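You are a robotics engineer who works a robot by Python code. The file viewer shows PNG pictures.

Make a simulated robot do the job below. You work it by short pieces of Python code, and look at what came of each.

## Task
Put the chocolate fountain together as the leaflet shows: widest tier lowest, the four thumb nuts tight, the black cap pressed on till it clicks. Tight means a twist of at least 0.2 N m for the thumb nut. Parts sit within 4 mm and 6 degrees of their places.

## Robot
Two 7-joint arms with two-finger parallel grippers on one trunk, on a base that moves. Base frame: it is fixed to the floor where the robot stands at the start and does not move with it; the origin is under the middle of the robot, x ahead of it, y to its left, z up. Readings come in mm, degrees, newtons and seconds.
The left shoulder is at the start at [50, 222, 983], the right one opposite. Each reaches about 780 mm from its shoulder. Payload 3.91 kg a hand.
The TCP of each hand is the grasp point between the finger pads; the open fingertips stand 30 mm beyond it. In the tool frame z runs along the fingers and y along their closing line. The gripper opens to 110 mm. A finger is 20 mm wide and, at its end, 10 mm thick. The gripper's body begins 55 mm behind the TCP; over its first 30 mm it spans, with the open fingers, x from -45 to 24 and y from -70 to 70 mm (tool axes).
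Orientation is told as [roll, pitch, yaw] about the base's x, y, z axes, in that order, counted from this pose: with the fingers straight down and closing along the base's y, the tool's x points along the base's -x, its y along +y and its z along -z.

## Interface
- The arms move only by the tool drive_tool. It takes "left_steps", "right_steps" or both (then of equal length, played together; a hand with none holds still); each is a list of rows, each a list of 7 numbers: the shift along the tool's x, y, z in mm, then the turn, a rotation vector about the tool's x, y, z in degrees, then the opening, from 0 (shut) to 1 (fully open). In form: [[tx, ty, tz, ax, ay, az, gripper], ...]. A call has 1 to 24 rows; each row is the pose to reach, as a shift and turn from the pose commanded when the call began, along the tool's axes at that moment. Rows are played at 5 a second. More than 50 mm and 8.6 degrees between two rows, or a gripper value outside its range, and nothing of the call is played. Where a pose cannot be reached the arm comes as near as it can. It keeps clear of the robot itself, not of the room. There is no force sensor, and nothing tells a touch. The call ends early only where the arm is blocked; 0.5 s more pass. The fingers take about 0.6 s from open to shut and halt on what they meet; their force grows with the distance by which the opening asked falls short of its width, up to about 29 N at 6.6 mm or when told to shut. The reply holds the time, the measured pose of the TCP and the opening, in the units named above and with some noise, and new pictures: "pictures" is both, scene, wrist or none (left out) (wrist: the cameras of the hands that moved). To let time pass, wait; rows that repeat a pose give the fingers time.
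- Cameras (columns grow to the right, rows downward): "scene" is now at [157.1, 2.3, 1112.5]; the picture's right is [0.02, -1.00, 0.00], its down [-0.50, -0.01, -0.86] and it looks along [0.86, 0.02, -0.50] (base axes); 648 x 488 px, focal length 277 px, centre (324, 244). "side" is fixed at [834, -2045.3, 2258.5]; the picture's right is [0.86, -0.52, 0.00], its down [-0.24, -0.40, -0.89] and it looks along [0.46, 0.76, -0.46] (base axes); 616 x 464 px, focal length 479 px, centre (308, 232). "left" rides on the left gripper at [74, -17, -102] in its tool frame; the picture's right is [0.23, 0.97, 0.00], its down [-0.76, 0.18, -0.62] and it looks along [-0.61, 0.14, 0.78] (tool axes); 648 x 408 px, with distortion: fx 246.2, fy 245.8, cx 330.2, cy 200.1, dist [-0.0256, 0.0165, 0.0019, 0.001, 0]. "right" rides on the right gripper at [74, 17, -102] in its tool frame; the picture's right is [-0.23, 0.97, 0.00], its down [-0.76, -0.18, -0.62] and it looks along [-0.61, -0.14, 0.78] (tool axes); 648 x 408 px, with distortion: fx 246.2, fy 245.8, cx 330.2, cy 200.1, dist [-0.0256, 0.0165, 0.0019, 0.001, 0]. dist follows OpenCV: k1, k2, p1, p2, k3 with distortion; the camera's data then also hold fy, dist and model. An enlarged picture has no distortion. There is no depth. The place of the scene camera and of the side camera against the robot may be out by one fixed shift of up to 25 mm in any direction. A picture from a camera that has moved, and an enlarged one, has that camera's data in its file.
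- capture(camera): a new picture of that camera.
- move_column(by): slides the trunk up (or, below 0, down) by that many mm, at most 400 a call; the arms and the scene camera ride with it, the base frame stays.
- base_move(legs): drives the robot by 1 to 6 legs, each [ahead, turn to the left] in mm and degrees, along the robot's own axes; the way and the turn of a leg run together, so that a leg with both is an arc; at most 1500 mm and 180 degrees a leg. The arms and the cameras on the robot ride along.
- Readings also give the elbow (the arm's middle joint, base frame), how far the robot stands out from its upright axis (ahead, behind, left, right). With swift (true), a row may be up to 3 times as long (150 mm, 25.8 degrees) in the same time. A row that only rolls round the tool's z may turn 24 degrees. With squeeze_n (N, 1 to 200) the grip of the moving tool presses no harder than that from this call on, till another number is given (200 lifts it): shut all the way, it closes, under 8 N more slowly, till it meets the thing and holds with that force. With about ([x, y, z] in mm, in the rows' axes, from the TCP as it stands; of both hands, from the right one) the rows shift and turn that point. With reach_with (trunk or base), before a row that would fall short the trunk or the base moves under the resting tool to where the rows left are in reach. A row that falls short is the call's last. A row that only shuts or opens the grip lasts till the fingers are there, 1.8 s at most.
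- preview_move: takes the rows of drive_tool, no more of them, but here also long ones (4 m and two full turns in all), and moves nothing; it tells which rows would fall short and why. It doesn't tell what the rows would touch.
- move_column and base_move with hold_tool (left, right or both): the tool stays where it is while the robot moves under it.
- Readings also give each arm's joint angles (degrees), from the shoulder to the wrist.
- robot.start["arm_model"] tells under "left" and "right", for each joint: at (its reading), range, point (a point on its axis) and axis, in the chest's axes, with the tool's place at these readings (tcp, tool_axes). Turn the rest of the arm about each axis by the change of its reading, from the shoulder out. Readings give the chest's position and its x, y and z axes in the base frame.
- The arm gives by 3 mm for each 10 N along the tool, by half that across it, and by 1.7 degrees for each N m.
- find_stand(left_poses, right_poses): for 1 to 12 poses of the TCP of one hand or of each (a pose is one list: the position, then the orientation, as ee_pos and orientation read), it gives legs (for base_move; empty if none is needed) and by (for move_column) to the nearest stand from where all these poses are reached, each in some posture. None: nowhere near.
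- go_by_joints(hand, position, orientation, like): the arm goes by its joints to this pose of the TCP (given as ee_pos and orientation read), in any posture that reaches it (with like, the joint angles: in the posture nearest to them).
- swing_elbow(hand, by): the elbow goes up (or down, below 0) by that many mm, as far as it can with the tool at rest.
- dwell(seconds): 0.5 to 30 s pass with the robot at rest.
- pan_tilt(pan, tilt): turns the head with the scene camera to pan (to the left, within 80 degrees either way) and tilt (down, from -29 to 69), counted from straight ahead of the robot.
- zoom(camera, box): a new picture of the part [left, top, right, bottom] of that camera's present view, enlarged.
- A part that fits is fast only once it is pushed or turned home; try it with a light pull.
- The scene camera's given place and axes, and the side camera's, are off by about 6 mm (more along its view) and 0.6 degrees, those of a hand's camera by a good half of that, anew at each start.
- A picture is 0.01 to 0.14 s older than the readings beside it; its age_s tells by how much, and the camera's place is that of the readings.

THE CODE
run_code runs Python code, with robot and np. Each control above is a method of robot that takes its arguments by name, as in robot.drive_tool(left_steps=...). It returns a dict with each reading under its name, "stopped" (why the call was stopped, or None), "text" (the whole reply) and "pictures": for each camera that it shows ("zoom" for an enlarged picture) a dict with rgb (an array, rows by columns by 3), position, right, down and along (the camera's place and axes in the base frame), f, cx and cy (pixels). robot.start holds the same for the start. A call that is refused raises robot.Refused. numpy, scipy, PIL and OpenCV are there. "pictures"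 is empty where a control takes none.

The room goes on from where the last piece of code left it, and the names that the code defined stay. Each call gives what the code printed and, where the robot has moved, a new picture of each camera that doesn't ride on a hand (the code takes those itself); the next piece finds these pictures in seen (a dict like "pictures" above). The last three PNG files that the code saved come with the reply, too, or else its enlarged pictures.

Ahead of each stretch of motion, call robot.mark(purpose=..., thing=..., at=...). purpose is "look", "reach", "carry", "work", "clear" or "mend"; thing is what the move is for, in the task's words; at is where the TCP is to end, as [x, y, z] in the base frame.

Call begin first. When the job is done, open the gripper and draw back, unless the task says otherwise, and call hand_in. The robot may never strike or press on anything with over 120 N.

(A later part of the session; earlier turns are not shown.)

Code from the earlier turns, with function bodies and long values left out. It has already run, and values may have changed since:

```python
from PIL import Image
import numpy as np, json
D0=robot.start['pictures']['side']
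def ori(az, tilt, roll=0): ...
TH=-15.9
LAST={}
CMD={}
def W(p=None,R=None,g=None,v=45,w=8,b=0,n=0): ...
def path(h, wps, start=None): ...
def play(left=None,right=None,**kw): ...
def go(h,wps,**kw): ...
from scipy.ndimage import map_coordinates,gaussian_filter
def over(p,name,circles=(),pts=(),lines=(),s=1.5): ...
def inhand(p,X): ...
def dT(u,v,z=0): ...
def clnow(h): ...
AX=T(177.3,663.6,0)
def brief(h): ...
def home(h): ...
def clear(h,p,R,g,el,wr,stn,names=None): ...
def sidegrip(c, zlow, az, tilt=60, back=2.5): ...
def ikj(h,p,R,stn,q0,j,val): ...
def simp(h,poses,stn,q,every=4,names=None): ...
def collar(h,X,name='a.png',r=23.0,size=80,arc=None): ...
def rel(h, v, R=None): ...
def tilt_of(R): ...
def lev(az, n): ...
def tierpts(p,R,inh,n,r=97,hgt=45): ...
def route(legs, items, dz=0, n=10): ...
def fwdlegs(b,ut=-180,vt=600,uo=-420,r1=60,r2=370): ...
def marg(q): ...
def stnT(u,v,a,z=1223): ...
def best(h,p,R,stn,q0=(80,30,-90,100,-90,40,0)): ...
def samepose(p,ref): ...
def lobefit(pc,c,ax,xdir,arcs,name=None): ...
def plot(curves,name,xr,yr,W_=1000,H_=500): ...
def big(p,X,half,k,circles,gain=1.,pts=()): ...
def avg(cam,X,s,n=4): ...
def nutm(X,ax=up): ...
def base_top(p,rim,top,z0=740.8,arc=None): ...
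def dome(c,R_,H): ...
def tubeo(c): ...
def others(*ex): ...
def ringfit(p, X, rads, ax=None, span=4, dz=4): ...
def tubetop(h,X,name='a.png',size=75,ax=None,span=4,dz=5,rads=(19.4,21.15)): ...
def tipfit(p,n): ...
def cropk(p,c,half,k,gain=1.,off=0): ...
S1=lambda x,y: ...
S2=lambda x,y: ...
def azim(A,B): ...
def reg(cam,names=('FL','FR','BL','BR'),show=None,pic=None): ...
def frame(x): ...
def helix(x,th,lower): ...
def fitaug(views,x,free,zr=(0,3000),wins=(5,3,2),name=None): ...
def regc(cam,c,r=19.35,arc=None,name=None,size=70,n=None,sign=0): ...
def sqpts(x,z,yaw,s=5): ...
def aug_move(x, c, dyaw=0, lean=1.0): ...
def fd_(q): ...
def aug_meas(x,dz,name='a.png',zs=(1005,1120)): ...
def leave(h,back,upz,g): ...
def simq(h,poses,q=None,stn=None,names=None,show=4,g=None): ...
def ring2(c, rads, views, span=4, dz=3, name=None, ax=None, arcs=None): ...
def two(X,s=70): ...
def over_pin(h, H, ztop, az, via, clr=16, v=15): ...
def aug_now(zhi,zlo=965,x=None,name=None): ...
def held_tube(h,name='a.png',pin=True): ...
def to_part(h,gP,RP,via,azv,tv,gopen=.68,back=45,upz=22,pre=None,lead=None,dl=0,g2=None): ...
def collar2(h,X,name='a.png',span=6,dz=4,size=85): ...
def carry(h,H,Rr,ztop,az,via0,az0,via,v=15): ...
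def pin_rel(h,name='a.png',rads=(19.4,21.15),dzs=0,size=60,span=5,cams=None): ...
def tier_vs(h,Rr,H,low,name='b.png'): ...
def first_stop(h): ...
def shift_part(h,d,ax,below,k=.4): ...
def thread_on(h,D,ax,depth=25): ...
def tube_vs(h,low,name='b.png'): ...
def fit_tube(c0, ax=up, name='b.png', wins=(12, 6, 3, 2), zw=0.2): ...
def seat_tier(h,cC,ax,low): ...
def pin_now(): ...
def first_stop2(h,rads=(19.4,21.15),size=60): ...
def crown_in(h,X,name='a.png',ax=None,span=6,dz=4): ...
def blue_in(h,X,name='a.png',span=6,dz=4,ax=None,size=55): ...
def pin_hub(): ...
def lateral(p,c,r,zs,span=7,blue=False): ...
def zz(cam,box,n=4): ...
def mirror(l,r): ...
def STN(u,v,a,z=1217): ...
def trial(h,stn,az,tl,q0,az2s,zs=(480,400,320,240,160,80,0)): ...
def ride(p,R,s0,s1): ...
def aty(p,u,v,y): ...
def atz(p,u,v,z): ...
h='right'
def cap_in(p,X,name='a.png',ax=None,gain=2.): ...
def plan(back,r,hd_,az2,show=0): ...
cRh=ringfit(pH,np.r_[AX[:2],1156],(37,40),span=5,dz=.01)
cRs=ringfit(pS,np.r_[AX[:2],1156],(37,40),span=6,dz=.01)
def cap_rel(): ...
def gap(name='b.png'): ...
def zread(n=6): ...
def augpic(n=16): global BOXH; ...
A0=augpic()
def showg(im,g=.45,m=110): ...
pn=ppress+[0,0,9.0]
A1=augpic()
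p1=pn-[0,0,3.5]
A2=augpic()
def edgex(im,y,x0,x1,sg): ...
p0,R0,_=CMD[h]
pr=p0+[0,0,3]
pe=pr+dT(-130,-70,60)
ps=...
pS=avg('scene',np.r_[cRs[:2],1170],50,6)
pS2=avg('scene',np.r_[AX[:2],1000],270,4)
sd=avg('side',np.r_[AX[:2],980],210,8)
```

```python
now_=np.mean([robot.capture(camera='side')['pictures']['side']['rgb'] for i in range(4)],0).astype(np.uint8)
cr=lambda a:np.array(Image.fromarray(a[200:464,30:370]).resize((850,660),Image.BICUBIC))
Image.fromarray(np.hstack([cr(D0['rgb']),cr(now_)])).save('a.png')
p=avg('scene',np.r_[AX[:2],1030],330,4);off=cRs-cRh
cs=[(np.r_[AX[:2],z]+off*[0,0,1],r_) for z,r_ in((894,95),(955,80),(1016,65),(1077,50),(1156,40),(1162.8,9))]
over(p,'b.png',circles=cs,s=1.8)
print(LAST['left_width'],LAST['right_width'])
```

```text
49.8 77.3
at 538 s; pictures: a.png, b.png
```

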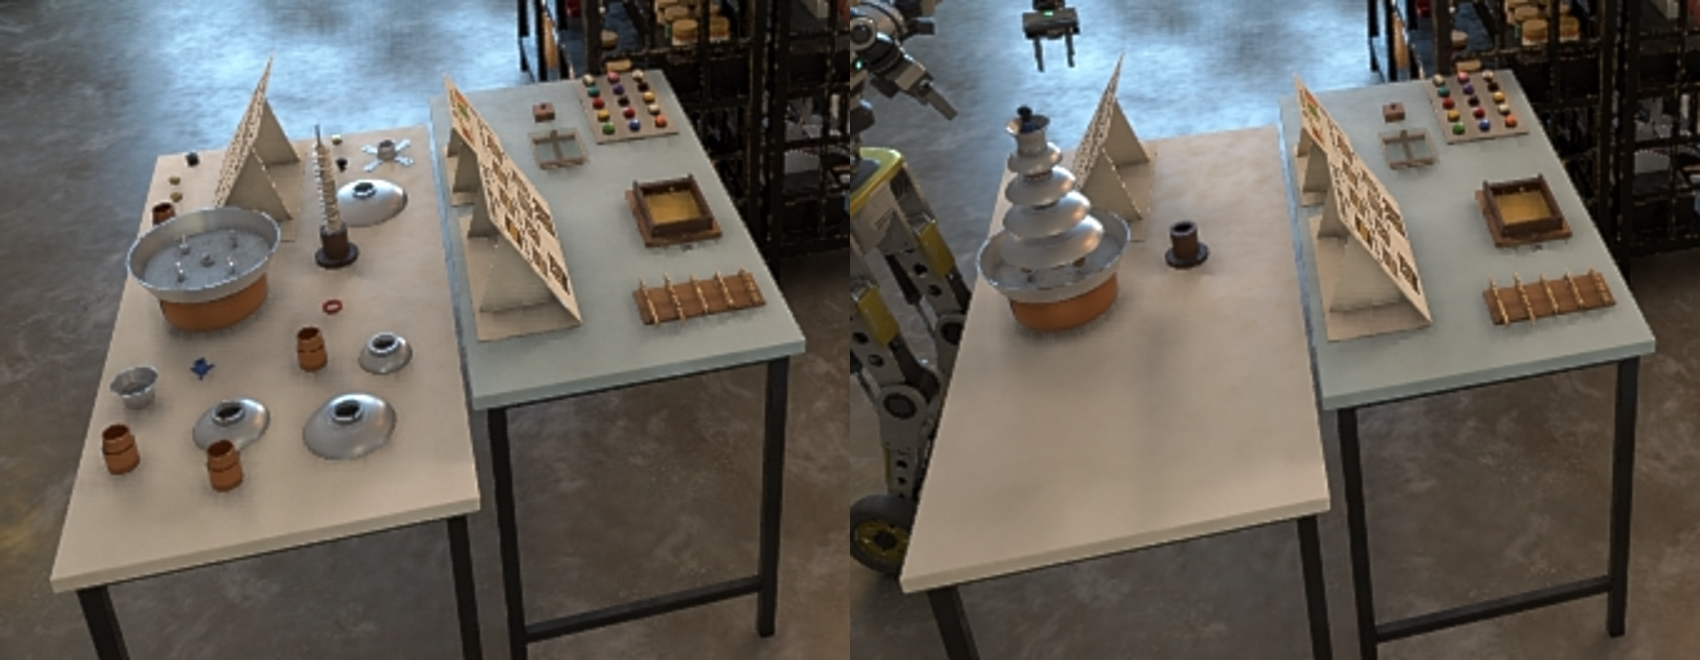

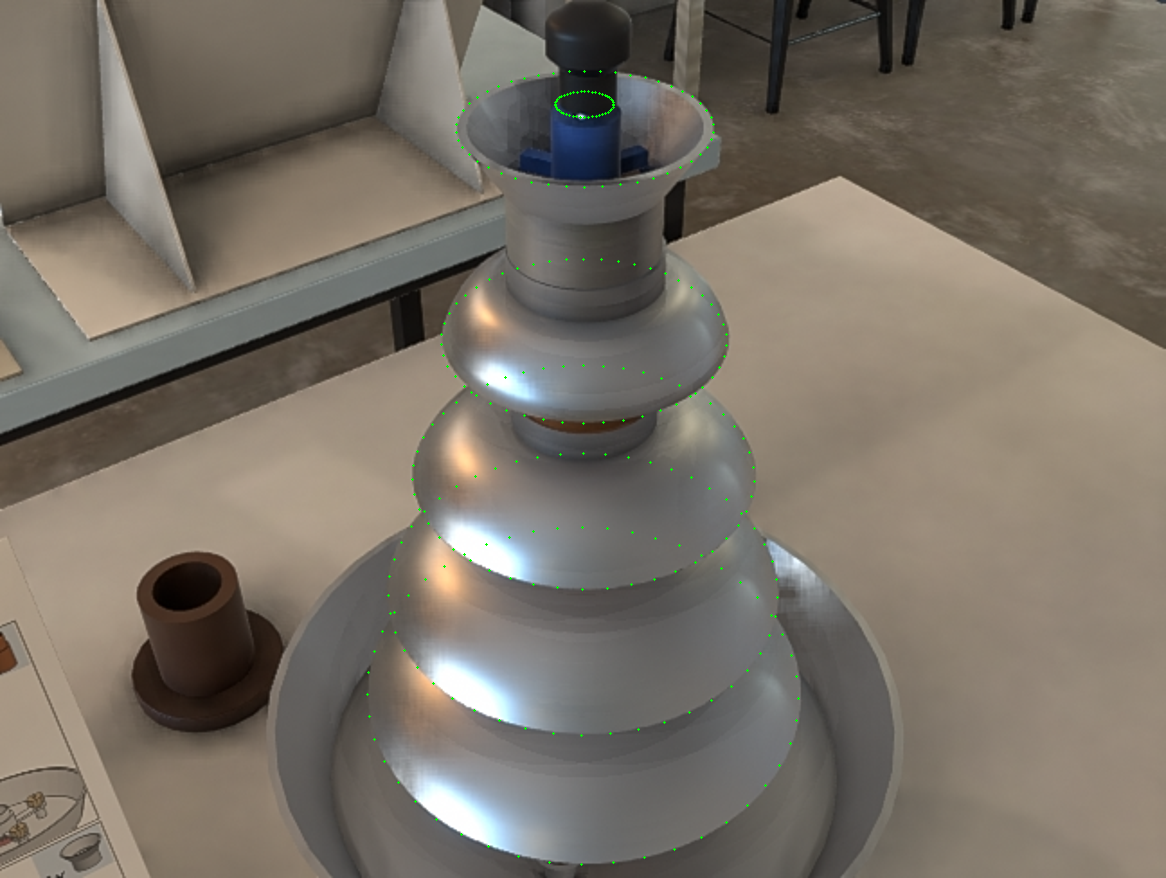

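Request:
hand_in()

```text
Handed in.
```

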